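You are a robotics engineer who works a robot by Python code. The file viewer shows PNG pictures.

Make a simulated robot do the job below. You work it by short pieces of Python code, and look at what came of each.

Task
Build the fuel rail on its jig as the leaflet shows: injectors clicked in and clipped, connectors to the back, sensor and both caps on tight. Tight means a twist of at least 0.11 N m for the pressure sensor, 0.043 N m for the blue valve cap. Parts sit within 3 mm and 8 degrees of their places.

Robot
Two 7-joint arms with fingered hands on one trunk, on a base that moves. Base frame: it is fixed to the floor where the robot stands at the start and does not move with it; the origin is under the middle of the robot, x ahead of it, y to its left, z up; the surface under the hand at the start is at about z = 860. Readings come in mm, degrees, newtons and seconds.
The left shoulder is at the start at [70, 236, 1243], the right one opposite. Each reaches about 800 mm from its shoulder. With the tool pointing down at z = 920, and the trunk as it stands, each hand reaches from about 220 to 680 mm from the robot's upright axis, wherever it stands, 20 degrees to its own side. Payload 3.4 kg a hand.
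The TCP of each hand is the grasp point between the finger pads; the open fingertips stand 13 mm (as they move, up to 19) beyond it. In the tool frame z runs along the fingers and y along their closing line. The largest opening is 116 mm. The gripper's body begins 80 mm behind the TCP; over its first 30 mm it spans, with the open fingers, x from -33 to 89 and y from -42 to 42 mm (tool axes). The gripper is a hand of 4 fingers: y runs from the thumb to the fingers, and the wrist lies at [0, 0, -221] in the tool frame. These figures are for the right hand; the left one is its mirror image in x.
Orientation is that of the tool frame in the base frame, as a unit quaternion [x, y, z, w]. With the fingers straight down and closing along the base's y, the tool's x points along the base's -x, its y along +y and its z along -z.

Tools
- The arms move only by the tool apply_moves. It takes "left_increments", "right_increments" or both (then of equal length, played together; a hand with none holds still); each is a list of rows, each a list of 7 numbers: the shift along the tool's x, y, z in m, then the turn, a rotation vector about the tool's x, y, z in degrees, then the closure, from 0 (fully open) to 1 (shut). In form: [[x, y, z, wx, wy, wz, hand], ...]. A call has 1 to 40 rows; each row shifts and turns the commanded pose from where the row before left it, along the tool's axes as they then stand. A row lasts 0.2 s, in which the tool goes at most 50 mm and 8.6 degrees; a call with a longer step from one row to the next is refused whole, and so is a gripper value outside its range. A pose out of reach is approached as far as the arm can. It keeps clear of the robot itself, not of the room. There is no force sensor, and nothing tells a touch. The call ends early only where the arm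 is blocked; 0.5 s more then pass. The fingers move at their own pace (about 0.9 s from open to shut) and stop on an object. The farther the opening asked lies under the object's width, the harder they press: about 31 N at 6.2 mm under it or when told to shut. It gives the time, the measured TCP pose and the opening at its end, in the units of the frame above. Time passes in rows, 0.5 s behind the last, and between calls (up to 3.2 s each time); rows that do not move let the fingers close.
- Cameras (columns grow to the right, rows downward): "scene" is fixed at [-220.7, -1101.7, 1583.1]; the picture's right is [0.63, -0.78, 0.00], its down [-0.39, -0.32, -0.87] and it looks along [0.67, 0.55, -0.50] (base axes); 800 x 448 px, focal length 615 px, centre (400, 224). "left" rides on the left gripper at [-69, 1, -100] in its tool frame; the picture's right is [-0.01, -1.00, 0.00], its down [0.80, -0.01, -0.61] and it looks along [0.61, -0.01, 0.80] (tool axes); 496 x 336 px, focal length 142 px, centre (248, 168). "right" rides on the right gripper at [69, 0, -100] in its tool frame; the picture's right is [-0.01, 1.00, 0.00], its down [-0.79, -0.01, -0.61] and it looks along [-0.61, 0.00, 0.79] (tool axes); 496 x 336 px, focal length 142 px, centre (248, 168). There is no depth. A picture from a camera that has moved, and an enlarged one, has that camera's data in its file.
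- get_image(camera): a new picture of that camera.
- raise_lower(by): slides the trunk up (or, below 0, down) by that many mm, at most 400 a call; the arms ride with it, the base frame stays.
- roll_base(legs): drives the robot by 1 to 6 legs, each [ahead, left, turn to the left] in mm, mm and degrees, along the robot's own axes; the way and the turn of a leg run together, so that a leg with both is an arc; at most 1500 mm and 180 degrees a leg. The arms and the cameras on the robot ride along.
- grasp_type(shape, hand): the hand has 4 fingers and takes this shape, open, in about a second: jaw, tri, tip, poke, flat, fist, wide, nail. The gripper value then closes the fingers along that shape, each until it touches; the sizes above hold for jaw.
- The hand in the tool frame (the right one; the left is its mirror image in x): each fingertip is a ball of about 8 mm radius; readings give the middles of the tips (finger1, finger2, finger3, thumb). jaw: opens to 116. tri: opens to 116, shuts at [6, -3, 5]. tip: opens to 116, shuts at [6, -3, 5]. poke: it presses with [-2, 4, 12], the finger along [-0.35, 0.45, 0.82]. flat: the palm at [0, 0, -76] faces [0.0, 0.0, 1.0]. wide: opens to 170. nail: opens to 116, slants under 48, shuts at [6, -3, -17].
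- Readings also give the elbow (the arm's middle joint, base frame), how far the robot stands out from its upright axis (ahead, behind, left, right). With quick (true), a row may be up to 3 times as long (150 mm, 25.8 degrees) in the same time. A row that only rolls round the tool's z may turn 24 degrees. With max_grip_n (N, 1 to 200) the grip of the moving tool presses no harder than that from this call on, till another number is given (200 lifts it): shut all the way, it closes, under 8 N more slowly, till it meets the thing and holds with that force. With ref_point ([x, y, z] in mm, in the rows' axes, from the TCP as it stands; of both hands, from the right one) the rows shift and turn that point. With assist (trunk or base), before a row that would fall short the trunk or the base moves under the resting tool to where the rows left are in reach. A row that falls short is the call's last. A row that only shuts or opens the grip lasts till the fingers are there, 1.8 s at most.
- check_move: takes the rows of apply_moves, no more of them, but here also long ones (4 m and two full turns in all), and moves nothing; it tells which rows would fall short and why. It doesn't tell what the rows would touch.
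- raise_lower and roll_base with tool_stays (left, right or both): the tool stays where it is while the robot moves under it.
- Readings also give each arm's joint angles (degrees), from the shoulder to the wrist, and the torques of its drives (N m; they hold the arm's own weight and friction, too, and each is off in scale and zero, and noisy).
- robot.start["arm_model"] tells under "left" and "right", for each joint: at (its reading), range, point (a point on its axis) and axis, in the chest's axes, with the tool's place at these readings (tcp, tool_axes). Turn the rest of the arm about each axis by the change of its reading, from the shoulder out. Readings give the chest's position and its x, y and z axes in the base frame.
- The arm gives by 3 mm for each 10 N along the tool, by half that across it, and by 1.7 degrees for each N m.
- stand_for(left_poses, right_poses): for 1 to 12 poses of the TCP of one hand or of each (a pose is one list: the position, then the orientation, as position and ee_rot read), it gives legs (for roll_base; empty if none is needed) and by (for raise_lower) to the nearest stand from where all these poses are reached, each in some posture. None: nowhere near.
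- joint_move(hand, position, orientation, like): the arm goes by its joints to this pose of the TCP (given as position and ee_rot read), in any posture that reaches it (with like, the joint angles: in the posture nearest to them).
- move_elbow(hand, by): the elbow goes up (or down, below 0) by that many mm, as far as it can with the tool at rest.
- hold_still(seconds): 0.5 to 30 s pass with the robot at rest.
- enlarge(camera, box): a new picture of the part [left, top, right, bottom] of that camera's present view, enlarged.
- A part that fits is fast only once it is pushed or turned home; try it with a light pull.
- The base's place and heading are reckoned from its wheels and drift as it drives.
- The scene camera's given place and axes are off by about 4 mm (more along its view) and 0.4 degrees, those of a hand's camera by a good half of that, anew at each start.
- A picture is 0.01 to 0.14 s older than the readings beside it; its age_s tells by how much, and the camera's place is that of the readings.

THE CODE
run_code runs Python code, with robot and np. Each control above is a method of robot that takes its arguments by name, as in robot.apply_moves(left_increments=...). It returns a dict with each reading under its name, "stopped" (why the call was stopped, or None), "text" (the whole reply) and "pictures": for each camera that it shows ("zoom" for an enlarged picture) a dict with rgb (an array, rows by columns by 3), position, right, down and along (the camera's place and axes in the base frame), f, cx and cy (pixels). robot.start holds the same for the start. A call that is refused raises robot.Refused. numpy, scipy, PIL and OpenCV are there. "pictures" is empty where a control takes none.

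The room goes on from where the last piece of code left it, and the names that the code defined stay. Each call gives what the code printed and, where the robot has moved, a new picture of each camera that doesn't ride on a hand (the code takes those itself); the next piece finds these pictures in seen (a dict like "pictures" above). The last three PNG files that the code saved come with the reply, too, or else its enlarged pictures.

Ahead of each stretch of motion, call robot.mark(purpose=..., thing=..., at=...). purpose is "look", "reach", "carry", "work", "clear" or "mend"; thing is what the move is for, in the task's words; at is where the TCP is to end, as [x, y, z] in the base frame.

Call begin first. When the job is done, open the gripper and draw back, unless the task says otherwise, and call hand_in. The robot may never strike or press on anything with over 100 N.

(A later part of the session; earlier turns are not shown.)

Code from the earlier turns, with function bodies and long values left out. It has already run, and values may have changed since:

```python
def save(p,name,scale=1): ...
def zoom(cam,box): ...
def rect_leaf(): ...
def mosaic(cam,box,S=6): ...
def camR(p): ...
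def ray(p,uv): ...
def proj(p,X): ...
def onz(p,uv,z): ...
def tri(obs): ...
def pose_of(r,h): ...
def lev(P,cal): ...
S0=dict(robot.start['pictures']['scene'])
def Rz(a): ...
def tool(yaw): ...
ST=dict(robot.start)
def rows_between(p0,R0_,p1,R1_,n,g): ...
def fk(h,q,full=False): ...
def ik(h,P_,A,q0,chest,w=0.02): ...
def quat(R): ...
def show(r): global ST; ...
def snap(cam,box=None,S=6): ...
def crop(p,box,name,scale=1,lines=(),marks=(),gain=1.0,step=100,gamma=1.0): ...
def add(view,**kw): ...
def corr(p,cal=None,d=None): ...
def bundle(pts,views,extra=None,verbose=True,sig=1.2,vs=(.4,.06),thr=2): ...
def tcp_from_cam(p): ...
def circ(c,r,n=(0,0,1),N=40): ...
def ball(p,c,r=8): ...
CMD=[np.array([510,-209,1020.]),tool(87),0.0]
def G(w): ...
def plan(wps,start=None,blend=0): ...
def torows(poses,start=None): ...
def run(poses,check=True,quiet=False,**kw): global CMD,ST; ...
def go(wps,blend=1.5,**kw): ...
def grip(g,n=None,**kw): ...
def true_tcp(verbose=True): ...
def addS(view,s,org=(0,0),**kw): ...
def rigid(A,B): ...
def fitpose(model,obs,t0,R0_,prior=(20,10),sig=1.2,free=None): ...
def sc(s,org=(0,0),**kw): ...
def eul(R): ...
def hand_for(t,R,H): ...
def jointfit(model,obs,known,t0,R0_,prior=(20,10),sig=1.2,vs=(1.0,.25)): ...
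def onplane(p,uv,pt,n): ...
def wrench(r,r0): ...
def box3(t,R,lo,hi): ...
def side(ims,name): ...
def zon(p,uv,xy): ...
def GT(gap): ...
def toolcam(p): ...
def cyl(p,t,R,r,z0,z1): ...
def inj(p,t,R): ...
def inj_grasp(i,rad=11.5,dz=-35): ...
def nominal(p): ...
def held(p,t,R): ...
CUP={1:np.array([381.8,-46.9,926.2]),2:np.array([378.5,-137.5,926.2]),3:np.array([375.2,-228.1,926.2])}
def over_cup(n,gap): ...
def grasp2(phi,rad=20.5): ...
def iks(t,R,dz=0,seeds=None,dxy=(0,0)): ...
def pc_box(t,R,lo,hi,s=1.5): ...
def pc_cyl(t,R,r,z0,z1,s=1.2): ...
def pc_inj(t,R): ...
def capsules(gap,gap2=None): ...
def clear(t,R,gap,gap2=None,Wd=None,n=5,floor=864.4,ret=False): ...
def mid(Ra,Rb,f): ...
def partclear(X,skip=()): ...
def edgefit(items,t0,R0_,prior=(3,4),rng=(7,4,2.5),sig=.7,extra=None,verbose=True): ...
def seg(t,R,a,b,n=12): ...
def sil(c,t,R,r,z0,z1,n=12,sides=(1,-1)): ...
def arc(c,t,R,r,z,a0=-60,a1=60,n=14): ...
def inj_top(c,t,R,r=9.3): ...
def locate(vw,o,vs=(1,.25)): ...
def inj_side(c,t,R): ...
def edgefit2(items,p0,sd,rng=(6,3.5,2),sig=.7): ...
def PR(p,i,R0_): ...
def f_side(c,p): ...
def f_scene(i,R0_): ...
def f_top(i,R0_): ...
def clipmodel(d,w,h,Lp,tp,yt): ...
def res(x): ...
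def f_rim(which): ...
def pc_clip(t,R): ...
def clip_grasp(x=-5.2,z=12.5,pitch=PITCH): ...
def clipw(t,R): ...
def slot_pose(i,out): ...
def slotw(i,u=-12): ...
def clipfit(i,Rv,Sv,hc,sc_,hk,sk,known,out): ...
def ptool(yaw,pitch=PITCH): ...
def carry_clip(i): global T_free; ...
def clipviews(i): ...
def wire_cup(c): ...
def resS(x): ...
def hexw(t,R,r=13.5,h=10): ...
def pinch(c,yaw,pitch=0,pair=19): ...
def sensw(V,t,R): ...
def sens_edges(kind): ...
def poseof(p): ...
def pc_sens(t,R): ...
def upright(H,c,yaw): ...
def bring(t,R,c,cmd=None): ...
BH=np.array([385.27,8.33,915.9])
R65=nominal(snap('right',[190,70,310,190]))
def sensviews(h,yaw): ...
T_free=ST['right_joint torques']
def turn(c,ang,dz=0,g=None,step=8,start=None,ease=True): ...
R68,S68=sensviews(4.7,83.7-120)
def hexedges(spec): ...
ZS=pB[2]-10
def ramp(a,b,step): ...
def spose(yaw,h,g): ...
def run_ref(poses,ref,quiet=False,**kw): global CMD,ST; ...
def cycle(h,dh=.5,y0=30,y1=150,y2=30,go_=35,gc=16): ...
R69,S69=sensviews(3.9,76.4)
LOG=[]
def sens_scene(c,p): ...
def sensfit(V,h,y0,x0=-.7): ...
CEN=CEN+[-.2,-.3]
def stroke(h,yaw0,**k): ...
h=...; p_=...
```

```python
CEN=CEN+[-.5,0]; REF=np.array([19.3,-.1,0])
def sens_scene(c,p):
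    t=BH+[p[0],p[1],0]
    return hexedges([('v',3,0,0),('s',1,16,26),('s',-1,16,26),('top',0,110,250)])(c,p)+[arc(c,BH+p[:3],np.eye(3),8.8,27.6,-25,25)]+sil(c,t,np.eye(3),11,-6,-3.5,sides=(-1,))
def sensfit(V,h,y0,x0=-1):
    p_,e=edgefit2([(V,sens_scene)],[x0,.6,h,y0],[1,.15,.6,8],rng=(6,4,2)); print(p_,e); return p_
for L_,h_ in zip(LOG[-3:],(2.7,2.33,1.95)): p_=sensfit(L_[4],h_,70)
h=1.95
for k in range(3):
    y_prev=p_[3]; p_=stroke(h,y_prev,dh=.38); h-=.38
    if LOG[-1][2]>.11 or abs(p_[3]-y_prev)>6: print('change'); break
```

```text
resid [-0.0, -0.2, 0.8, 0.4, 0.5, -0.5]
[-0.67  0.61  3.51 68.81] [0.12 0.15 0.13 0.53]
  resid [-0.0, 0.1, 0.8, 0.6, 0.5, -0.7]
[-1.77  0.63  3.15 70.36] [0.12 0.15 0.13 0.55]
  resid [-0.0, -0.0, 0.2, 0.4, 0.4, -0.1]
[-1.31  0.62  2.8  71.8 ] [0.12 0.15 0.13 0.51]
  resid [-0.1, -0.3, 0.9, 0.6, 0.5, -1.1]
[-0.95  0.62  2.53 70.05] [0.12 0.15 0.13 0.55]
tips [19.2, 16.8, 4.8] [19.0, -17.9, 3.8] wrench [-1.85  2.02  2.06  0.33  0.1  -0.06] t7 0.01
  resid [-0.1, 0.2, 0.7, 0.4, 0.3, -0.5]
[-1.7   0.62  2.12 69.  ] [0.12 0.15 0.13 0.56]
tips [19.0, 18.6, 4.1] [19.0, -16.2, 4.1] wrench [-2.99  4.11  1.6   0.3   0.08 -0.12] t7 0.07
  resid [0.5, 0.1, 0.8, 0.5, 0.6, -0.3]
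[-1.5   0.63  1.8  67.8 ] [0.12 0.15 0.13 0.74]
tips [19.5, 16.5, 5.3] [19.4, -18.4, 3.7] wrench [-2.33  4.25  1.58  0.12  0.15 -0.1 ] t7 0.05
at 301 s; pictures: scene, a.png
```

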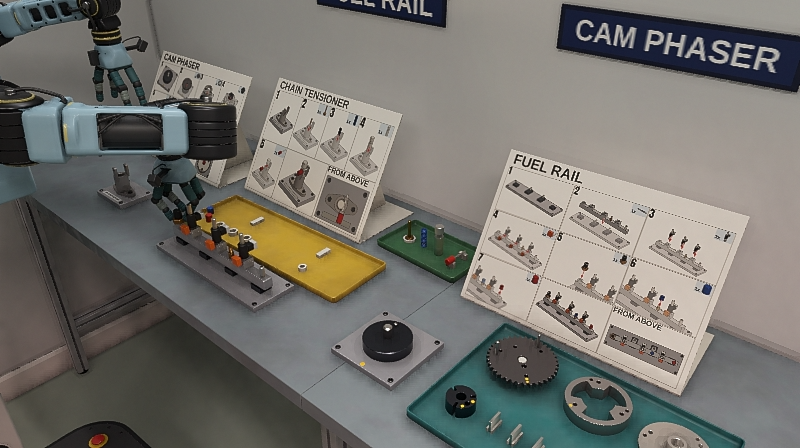

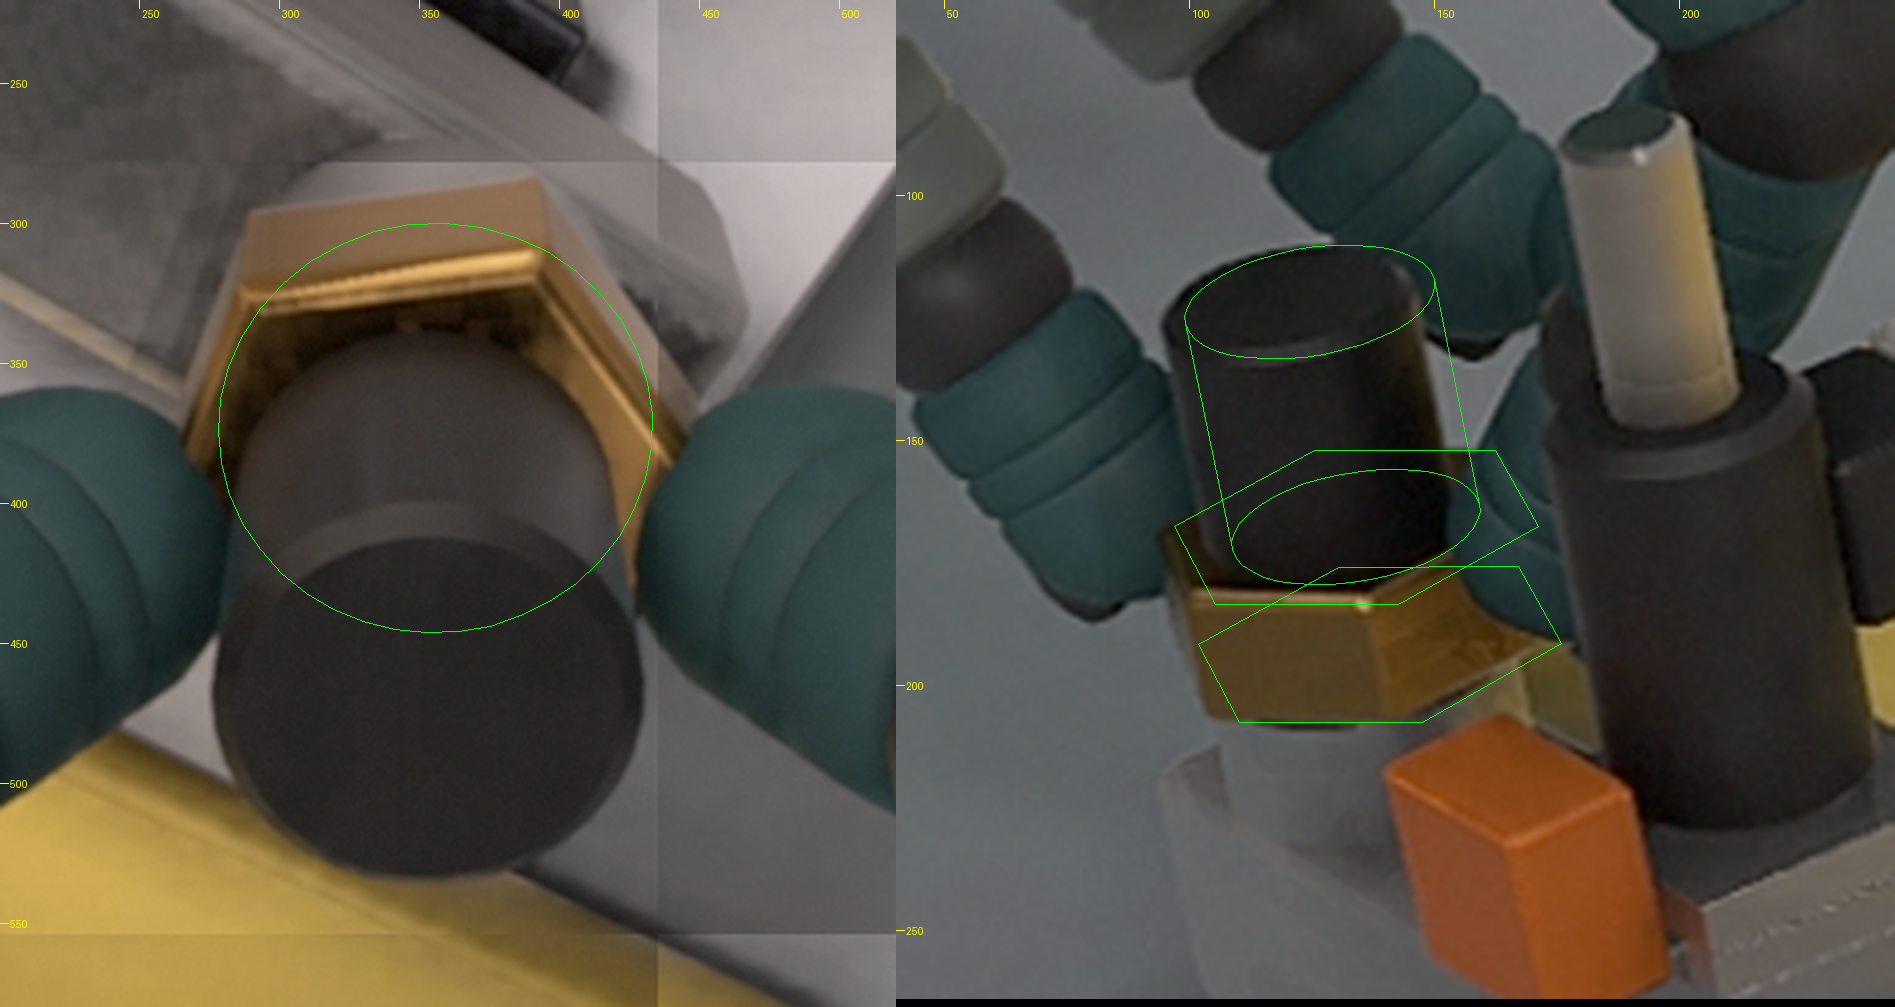

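```python
print(CMD[0],ST['right_position'],ZS,h); print(ST['text'])
for L_ in LOG: print(np.round(L_[3]['pose'][0] if isinstance(L_[3]['pose'],(list,tuple)) else L_[3]['pose'],1) if 1 else '', L_[1][:3])
side([crop(V,[40,80,200,220],None,3.9,gamma=.55,step=10) for V in (S68,S69,LOG[-1][4])],'a.png')
```

```text
[400.03  16.03 928.67] [401.7, 19.1, 931.3] 928.1566034460179 0.8099999999999999
time: 300.8
left_position: [453.1, 286.9, 1115.6]
left_ee_rot: [-0.002, 1.0, 0.0, -0.001]
left_grip_width: 115.8
left_shape: jaw
left_fingertips: [[-19.2, 66.5, 5.9], [19.5, 66.0, 6.1], [19.0, -65.7, 5.1], [-19.2, -65.7, 4.4]]
left_joint angles: [96.5, 46.1, -81.3, 109.7, -81.1, 101.0, -25.2]
left_joint torques: [8.9, 2.3, 6.83, -0.21, -0.08, -0.18, -0.15]
left_elbow: [299.0, 544.6, 1275.0]
right_position: [401.7, 19.1, 931.3]
right_ee_rot: [-0.258, 0.966, 0.001, -0.002]
right_grip_width: 17.9
right_shape: jaw
right_fingertips: [[19.5, 16.5, 5.3], [-19.3, 6.1, 0.7], [-18.3, -5.8, 0.8], [19.4, -18.4, 3.7]]
right_joint angles: [83.7, 41.4, -101.1, 118.3, -101.5, 78.9, 138.8]
right_joint torques: [10.17, -1.63, 4.05, 2.22, 0.61, -0.81, 0.05]
right_elbow: [310.6, -265.4, 1216.6]
right joints allow a turn about the tool's z of: [30.0, -310.0]
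trunk travel left (down, up): [-752.0, 188.0]
robot x, y, heading: [18.8, 127.3, 0.2]
stands out: [530.0, 263.0, 478.0, 462.0]
chest position: [22.6, 128.0, 1247.4]
chest axes: [[1.0, 0.0029, -0.0031], [-0.0029, 1.0, 0.0007], [0.0031, -0.0006, 1.0]]
[401.5  17.5 932.1] [-0.09 -0.17  1.96]
[401.1  17.5 931.2] [-1.53  1.35  2.11]
[400.7  17.5 931.6] [-0.05  2.93  1.53]
[401.4  17.4 931.6] [-0.17  4.1  -0.73]
[400.8  18.4 932.3] [ 0.34  3.65 -0.47]
[401.   18.5 930.9] [-1.85  2.02  2.06]
[401.1  18.5 931.4] [-2.99  4.11  1.6 ]
[401.7  19.1 931.3] [-2.33  4.25  1.58]
at 301 s; pictures: a.png
```

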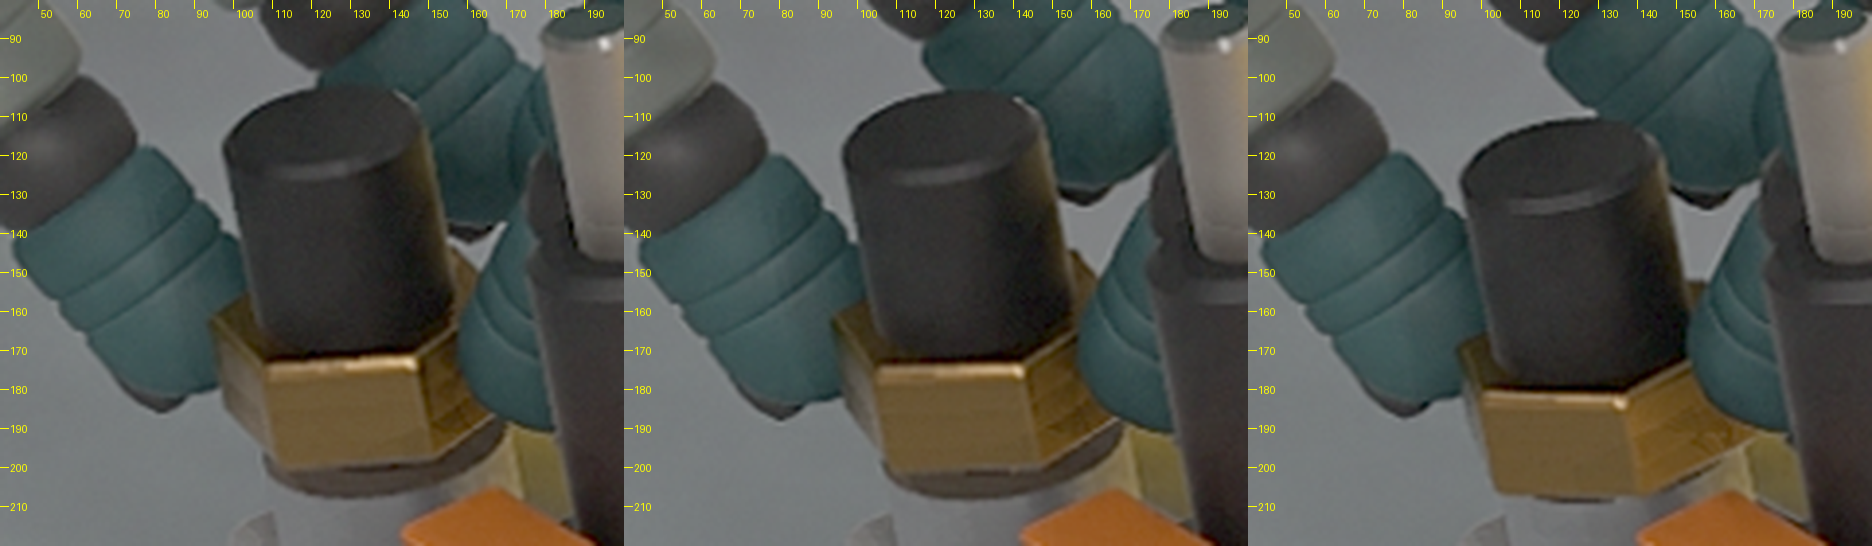

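```python
CMD[0]=CMD[0]+[.5,2.5,2.7]
h=1.0
ps=[spose(30,h+2.5,G(35))]+[spose(30+120*f,h+2.5*(1-f),G(35)) for f in ramp(30,150,8.58)]
run(ps); print(np.array(ST['right_position'])-CMD[0],CMD[0]); T_free=ST['right_joint torques']
R70,S70=sensviews(1.0,68)
# where is the sensor in the hand?
def sens_hand(c,p):
    t=p[:3]; R=np.eye(3); return [arc(c,t,R,8.0,29,125,235),arc(c,t,R,8.8,28,70,105),arc(c,t,R,8.8,28,-105,-70),arc(c,t,R,7.8,29,-40,40)]
def inhand(V,h):
    V=dict(V); V.pop('d',None); tp,tR=tcp_from_cam(V); t0=tp+tR@[19,0,11.5]
    p_,e=edgefit2([(V,sens_hand)],t0,[2,2,2],rng=(20,10,5,2)); print('in hand',tR.T@(p_-tp),e); return V,p_
V,pp=inhand(R70,h); V0,pp0=inhand(R65,0); V1,pp1=inhand(LOG[-1][3],0)
crop(V,[200,220,520,580],'b.png',2.5,gamma=.6,step=50,lines=sens_hand(corr(V),pp))
```

```text
stopped None; time 304.7; right_position [367.0, 18.4, 929.4]; right_grip_width 35.4; right_joint angles [89.9, 42.4, -108.6, 125.8, -101.2, 75.0, 25.1]; right_joint torques [9.18, 0.38, 3.32, 1.35, -0.15, -0.11, -0.11]; right_fingertips [[19.1, 26.3, 4.5], [-19.8, 24.9, 4.8], [-19.3, -24.5, 4.9], [19.7, -26.6, 4.6]]; yaw/tilt [149.98   0.14  -0.08]
[0.4  2.54 0.24] [366.6   15.86 929.16]
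  resid [-0.4, 0.2, 0.2, -0.5]
in hand [19.42  0.27  9.73] [0.12 0.07 0.19]
  resid [-0.3, 0.1, 0.3, -0.4]
in hand [19.31  0.17 10.49] [0.11 0.07 0.2 ]
  resid [-0.6, -0.1, -0.0, -0.0]
in hand [20.51 -0.9  12.4 ] [0.09 0.05 0.19]
at 305 s; pictures: scene, a.png, b.png
```

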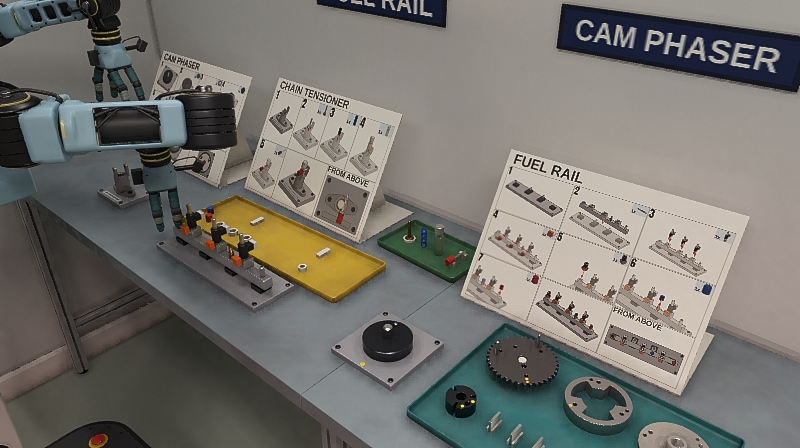

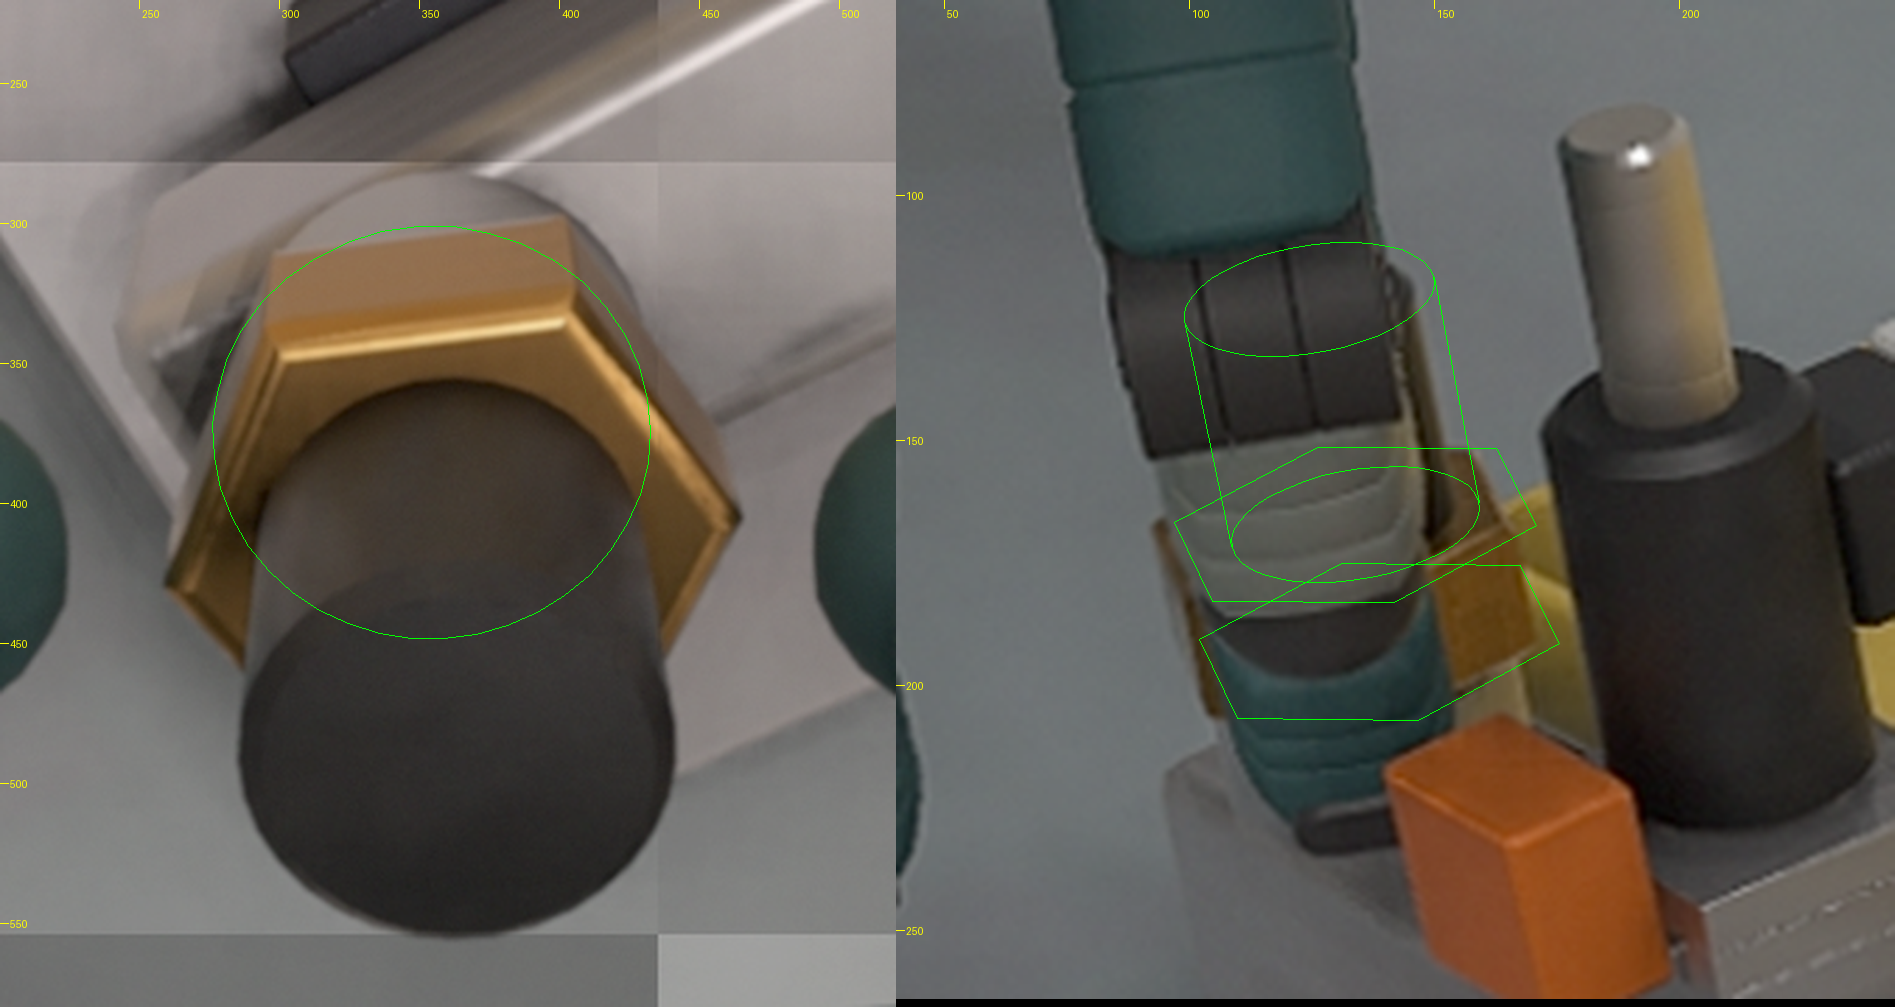

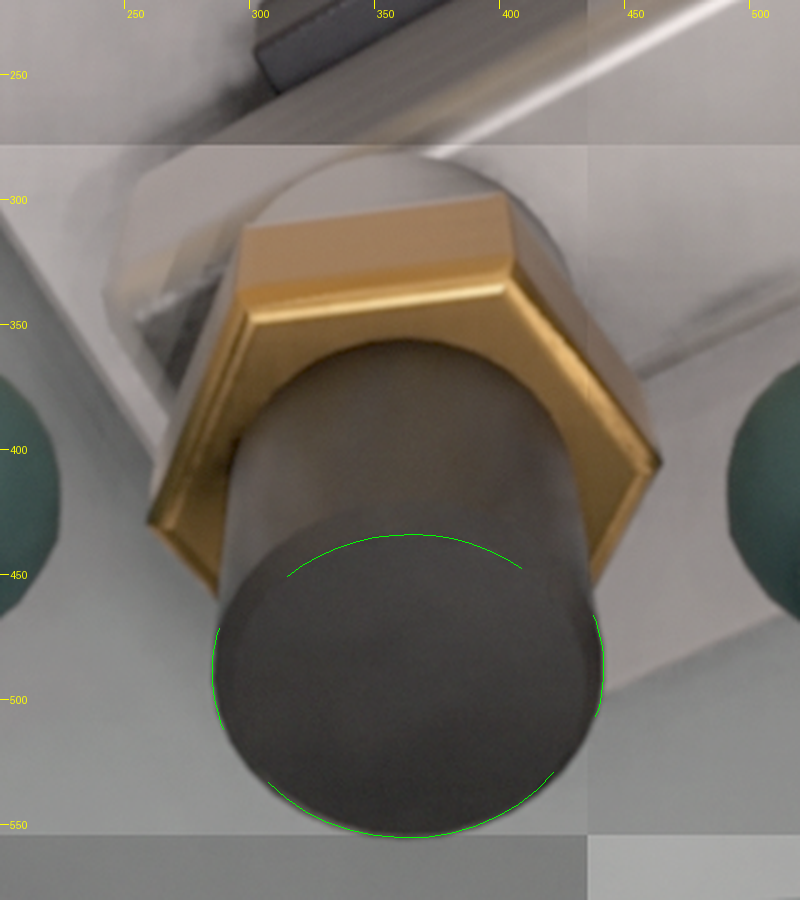

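```python
def fwd(h,dh=.38,y1=150,y2=30,gc=16,n=12):
    ps=[spose(y1,h,G(gc))]+[spose(y1+(y2-y1)*f,h-dh*f,G(gc)) for f in ramp(y1,y2,8.58)]
    run(ps,quiet=True,max_grip_n=n); w_=wrench(ST,T_free)
    Rv,Sv=sensviews(h-dh,68); p_=sensfit(Sv,h+.4,LOG[-1][0][3]); LOG.append((p_,w_,ST['right_joint torques'][6],Rv,Sv)); print('tips',ST['right_fingertips'][0],ST['right_fingertips'][3],'wrench',w_,'t7',ST['right_joint torques'][6]); return p_
def back(h,y0=30,y1=150):
    global T_free
    CMD[0]=CMD[0]+[0,.3,.3]
    run([spose(y0,h,G(35))]+[spose(y0+(y1-y0)*f,h,G(35)) for f in ramp(y0,y1,8.58)],quiet=True); T_free=ST['right_joint torques']
    V=snap('right',[190,70,310,190]); V,pp=inhand(V,h); tp,tR=tcp_from_cam(V); e_=tR.T@(pp-tp)-[19.3,.1,10.3]
    CMD[0]=CMD[0]-.7*CMD[1]@e_; return V
p_=fwd(1.4); back(1.0); p_=fwd(1.0)
```

```text
resid [-0.0, -0.3, 0.3, 0.6, 0.3, -0.0]
[-1.25  0.6   1.5  67.8 ] [0.11 0.15 0.13 0.52]
tips [18.5, 17.6, 4.5] [17.4, -18.1, 5.2] wrench [-0.72  1.27  4.28 -0.11  0.12 -0.11] t7 0.0
  resid [-0.5, 0.2, 0.1, -0.7]
in hand [19.57  0.08  9.87] [0.12 0.07 0.19]
  resid [0.1, 1.4, 1.4, 1.1, 0.1, -2.1]
[-1.47  0.59  0.7  66.21] [0.21 0.15 0.14 1.29]
tips [19.5, 17.7, 4.7] [18.1, -17.3, 5.1] wrench [-4.11 -2.83  2.07  0.31 -0.16 -0.08] t7 -0.04
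at 318 s; pictures: scene, a.png
```

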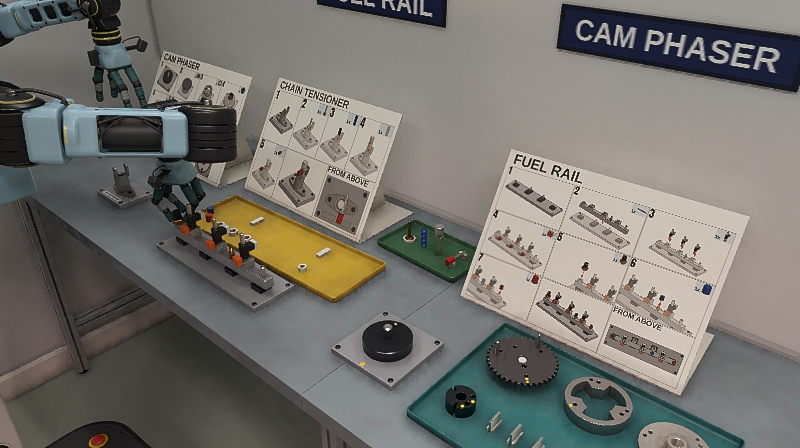

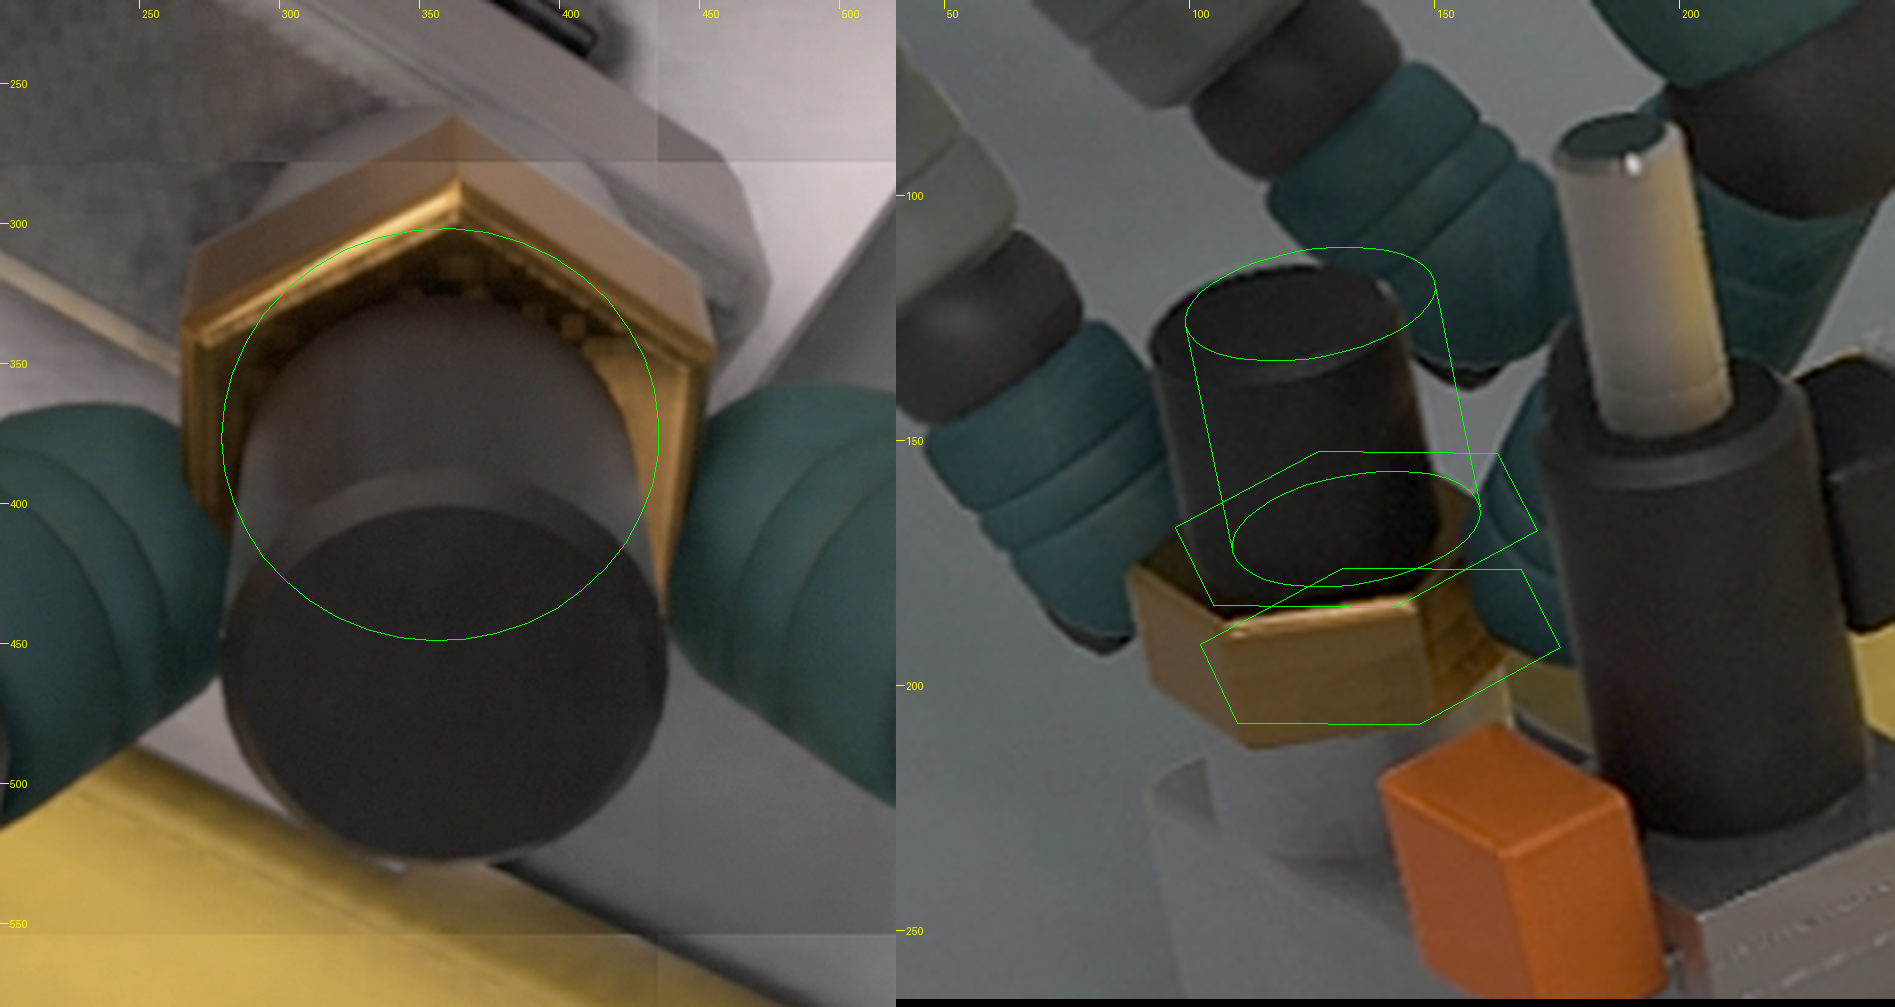

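```python
V=back(0.8,y1=100)
Rv,Sv=sensviews(0,90)
print(ST['right_joint torques'],np.array(ST['right_position'])-CMD[0])
c=proj(corr(S0),CUP[1]); Sd=snap('scene',[int(c[0])-25,int(c[1])-25,int(c[0])+80,int(c[1])+55]); crop(Sd,[0,0,630,480],'b.png',2.8,gamma=.7,step=50)
```

```text
resid [-1.0, 0.2, 0.2, -0.2]
in hand [19.2   2.02 10.63] [0.03 0.1  0.18]
[10.27, -0.42, 3.43, 1.47, -0.15, 0.02, -0.12] [-0.55  1.95 -0.28]
at 322 s; pictures: scene, a.png, b.png
```

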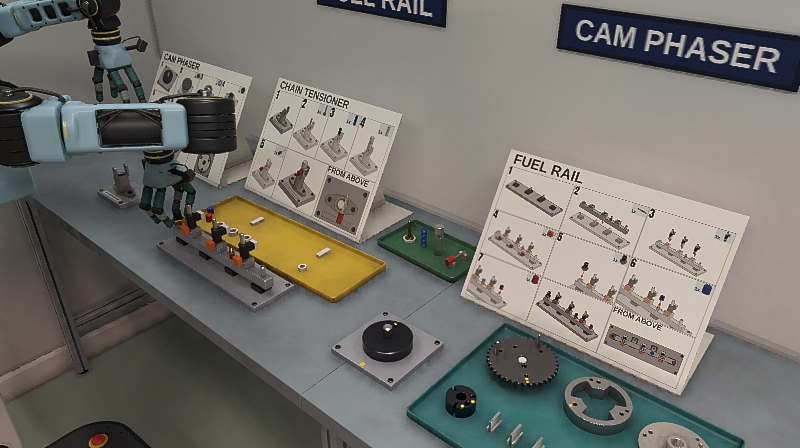

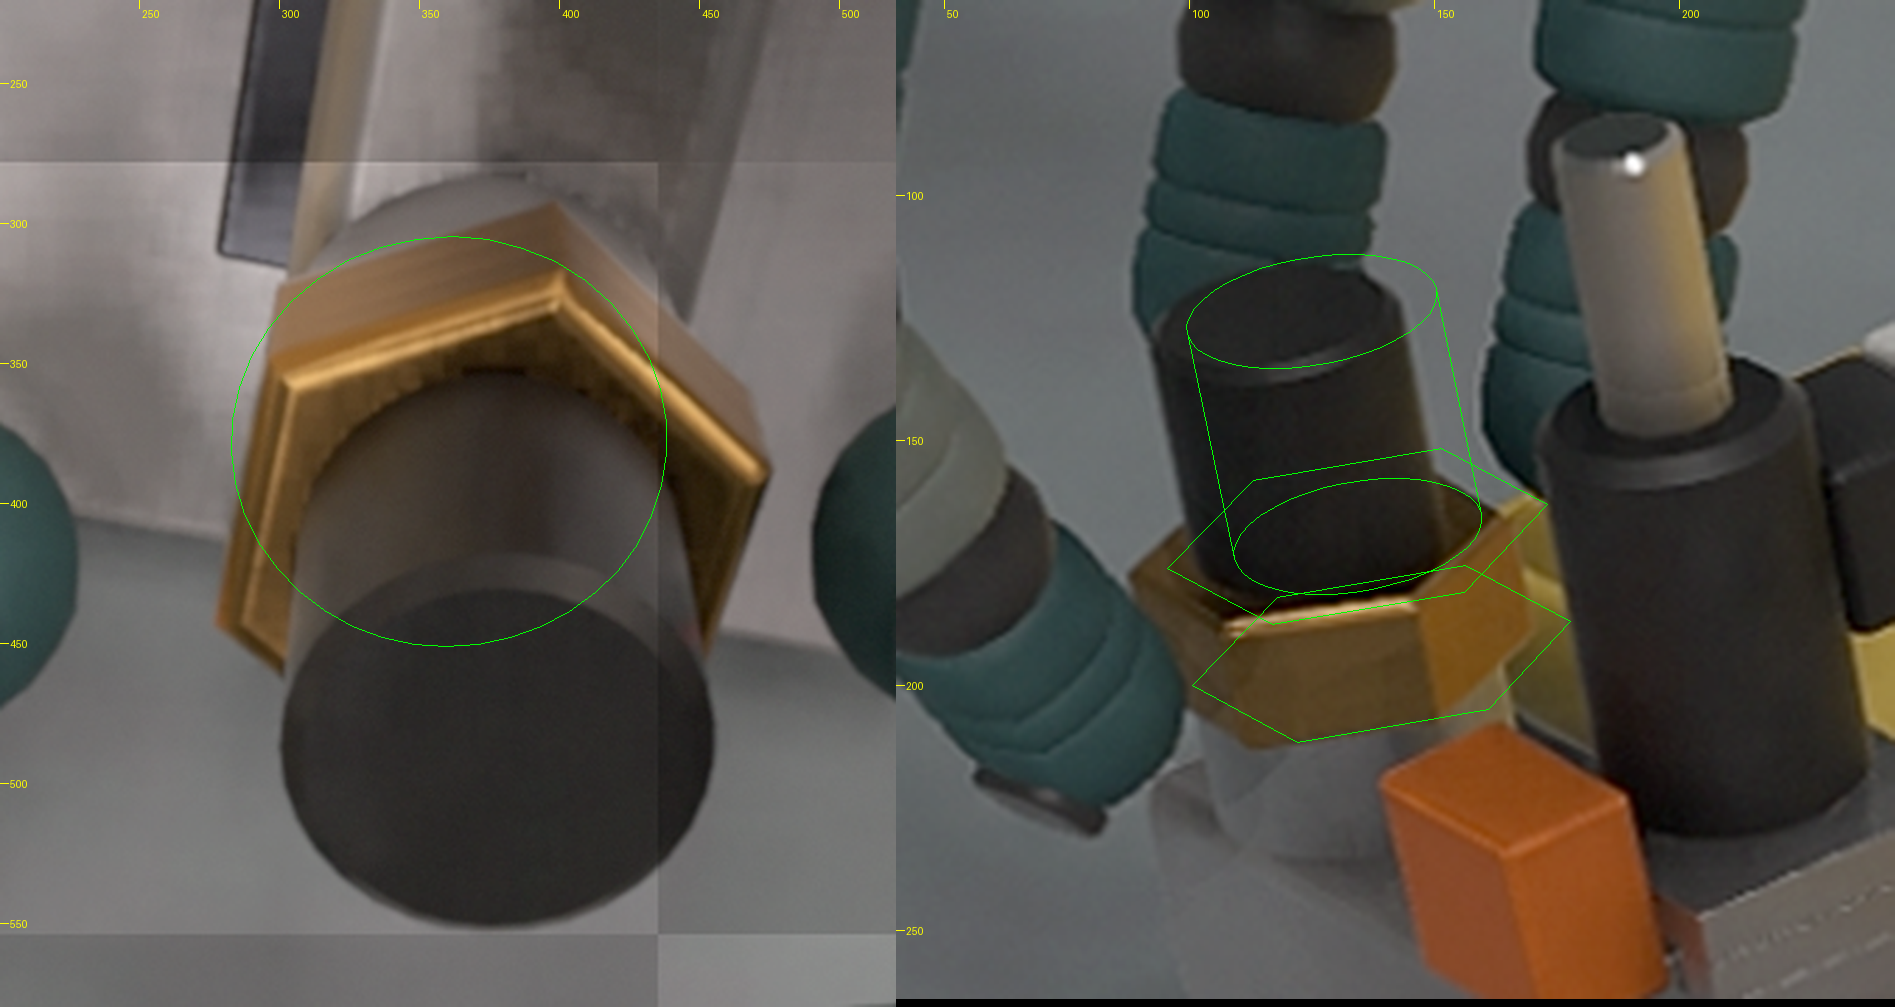

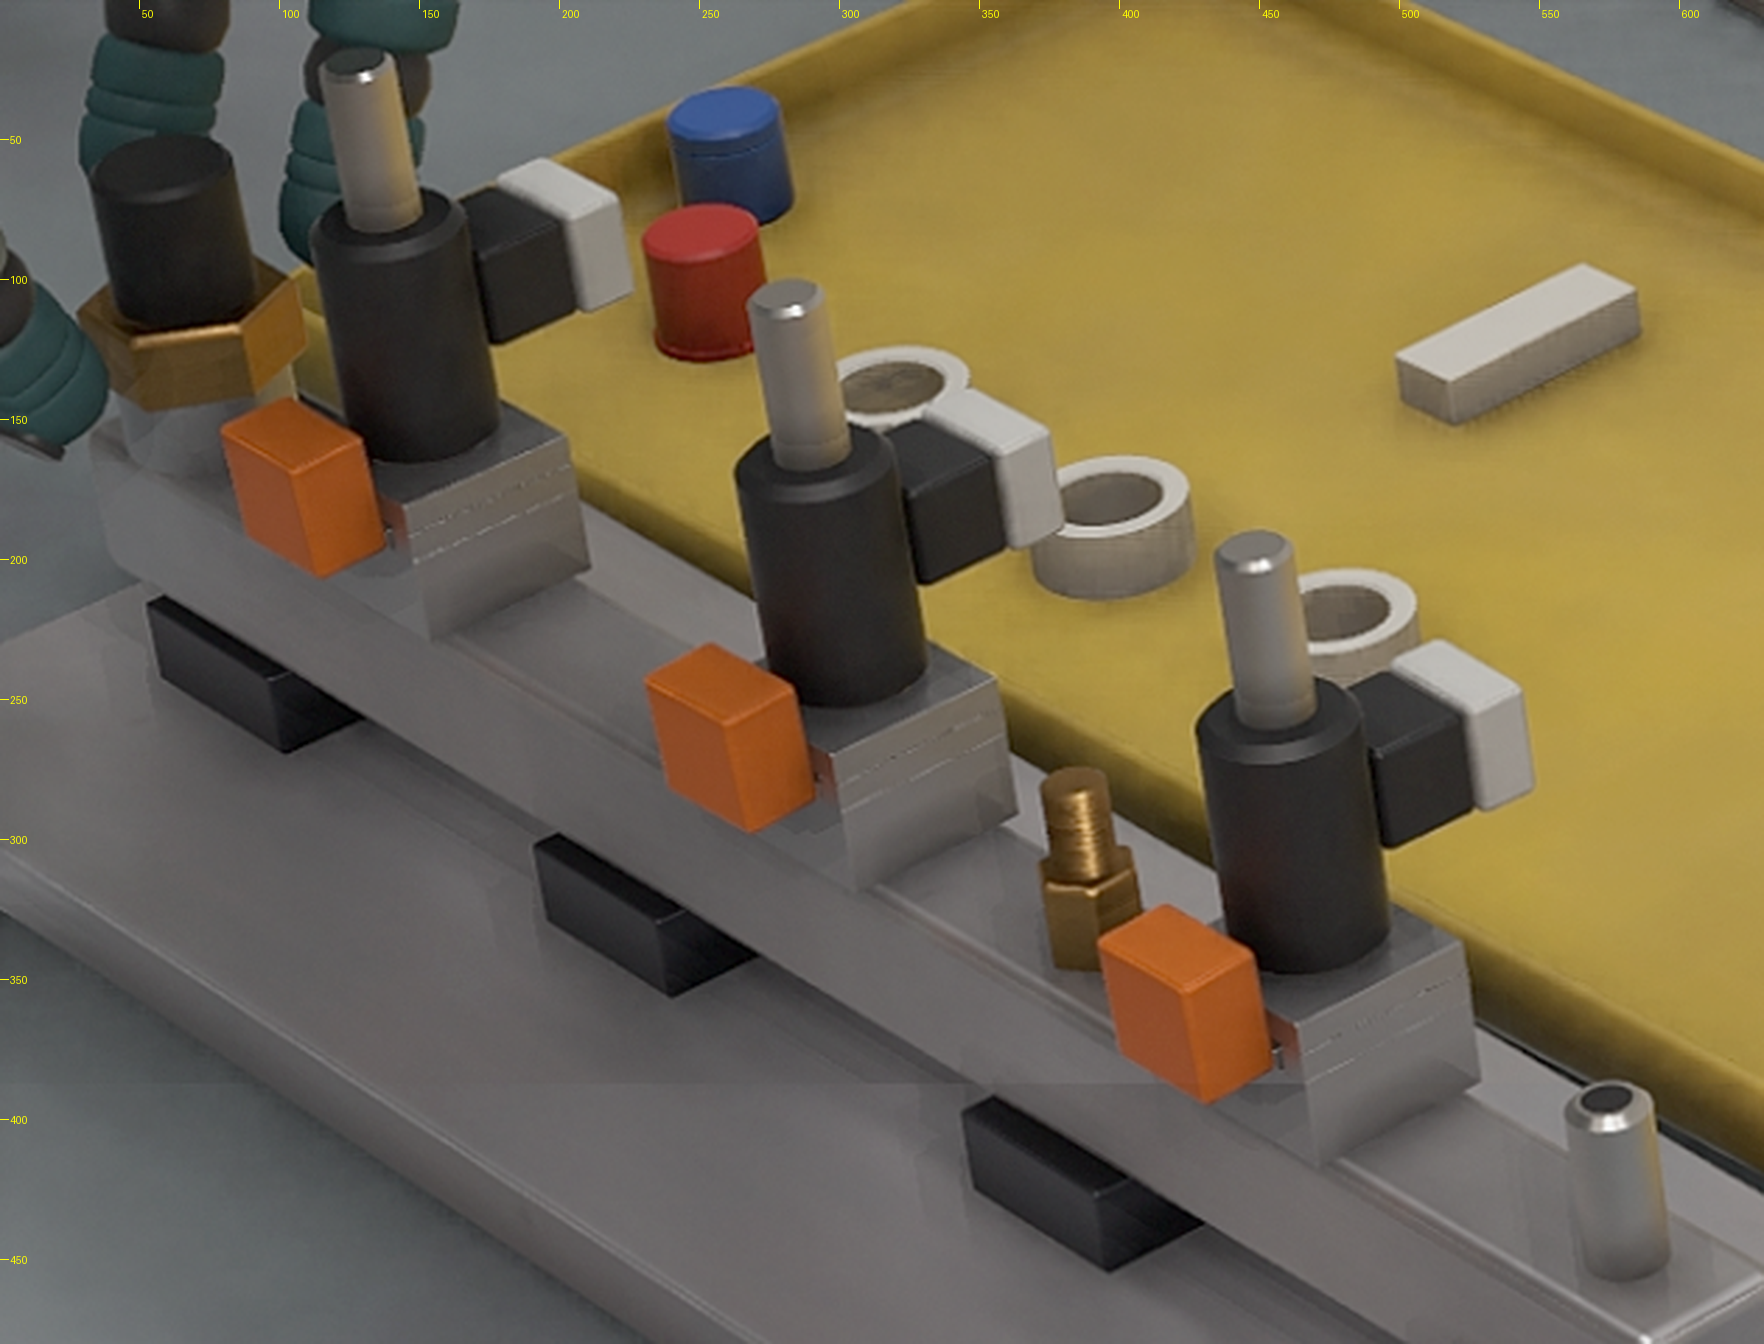

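```python
CMD[0]=CMD[0]-.3*CMD[1]@np.array([-.1,1.9,.3])
Rprev=Rv; Sprev=Sv
ps=[spose(100,.8,G(30)),spose(100,.8,G(14)),spose(100,.8,G(14))]
c0=CEN.copy()
for f in (.2,.5,.8,1):
    CEN=c0+[1.0*f,0]; ps.append(spose(100-14*f,.8,G(14)))
run(ps,max_grip_n=18); w_=wrench(ST,T_free); print(w_,'about sensor',w_[5]+np.cross(-(CMD[1]@[19.3,0,0])/1000,w_[:3])[2])
R71,S71=sensviews(0,90)
side([crop(V,[70,100,190,230],None,7,gamma=.55,step=10) for V in (Sprev,S71)],'b.png')
```

```text
stopped None; time 324.3; right_position [384.7, 26.4, 928.3]; right_grip_width 19.5; right_joint angles [85.3, 40.7, -103.7, 121.3, -101.9, 77.5, 85.9]; right_joint torques [9.76, 0.68, 4.01, 1.21, 0.12, 0.21, 0.21]; right_fingertips [[19.4, 18.8, 4.4], [-18.9, 6.5, 0.1], [-19.1, -5.1, -0.1], [16.1, -16.6, 3.6]]; yaw/tilt [86.68  0.08  0.08]
[-0.52 -1.61  1.2   0.2   0.11 -0.33] about sensor -0.3192286797515452
at 324 s; pictures: scene, a.png, b.png
```

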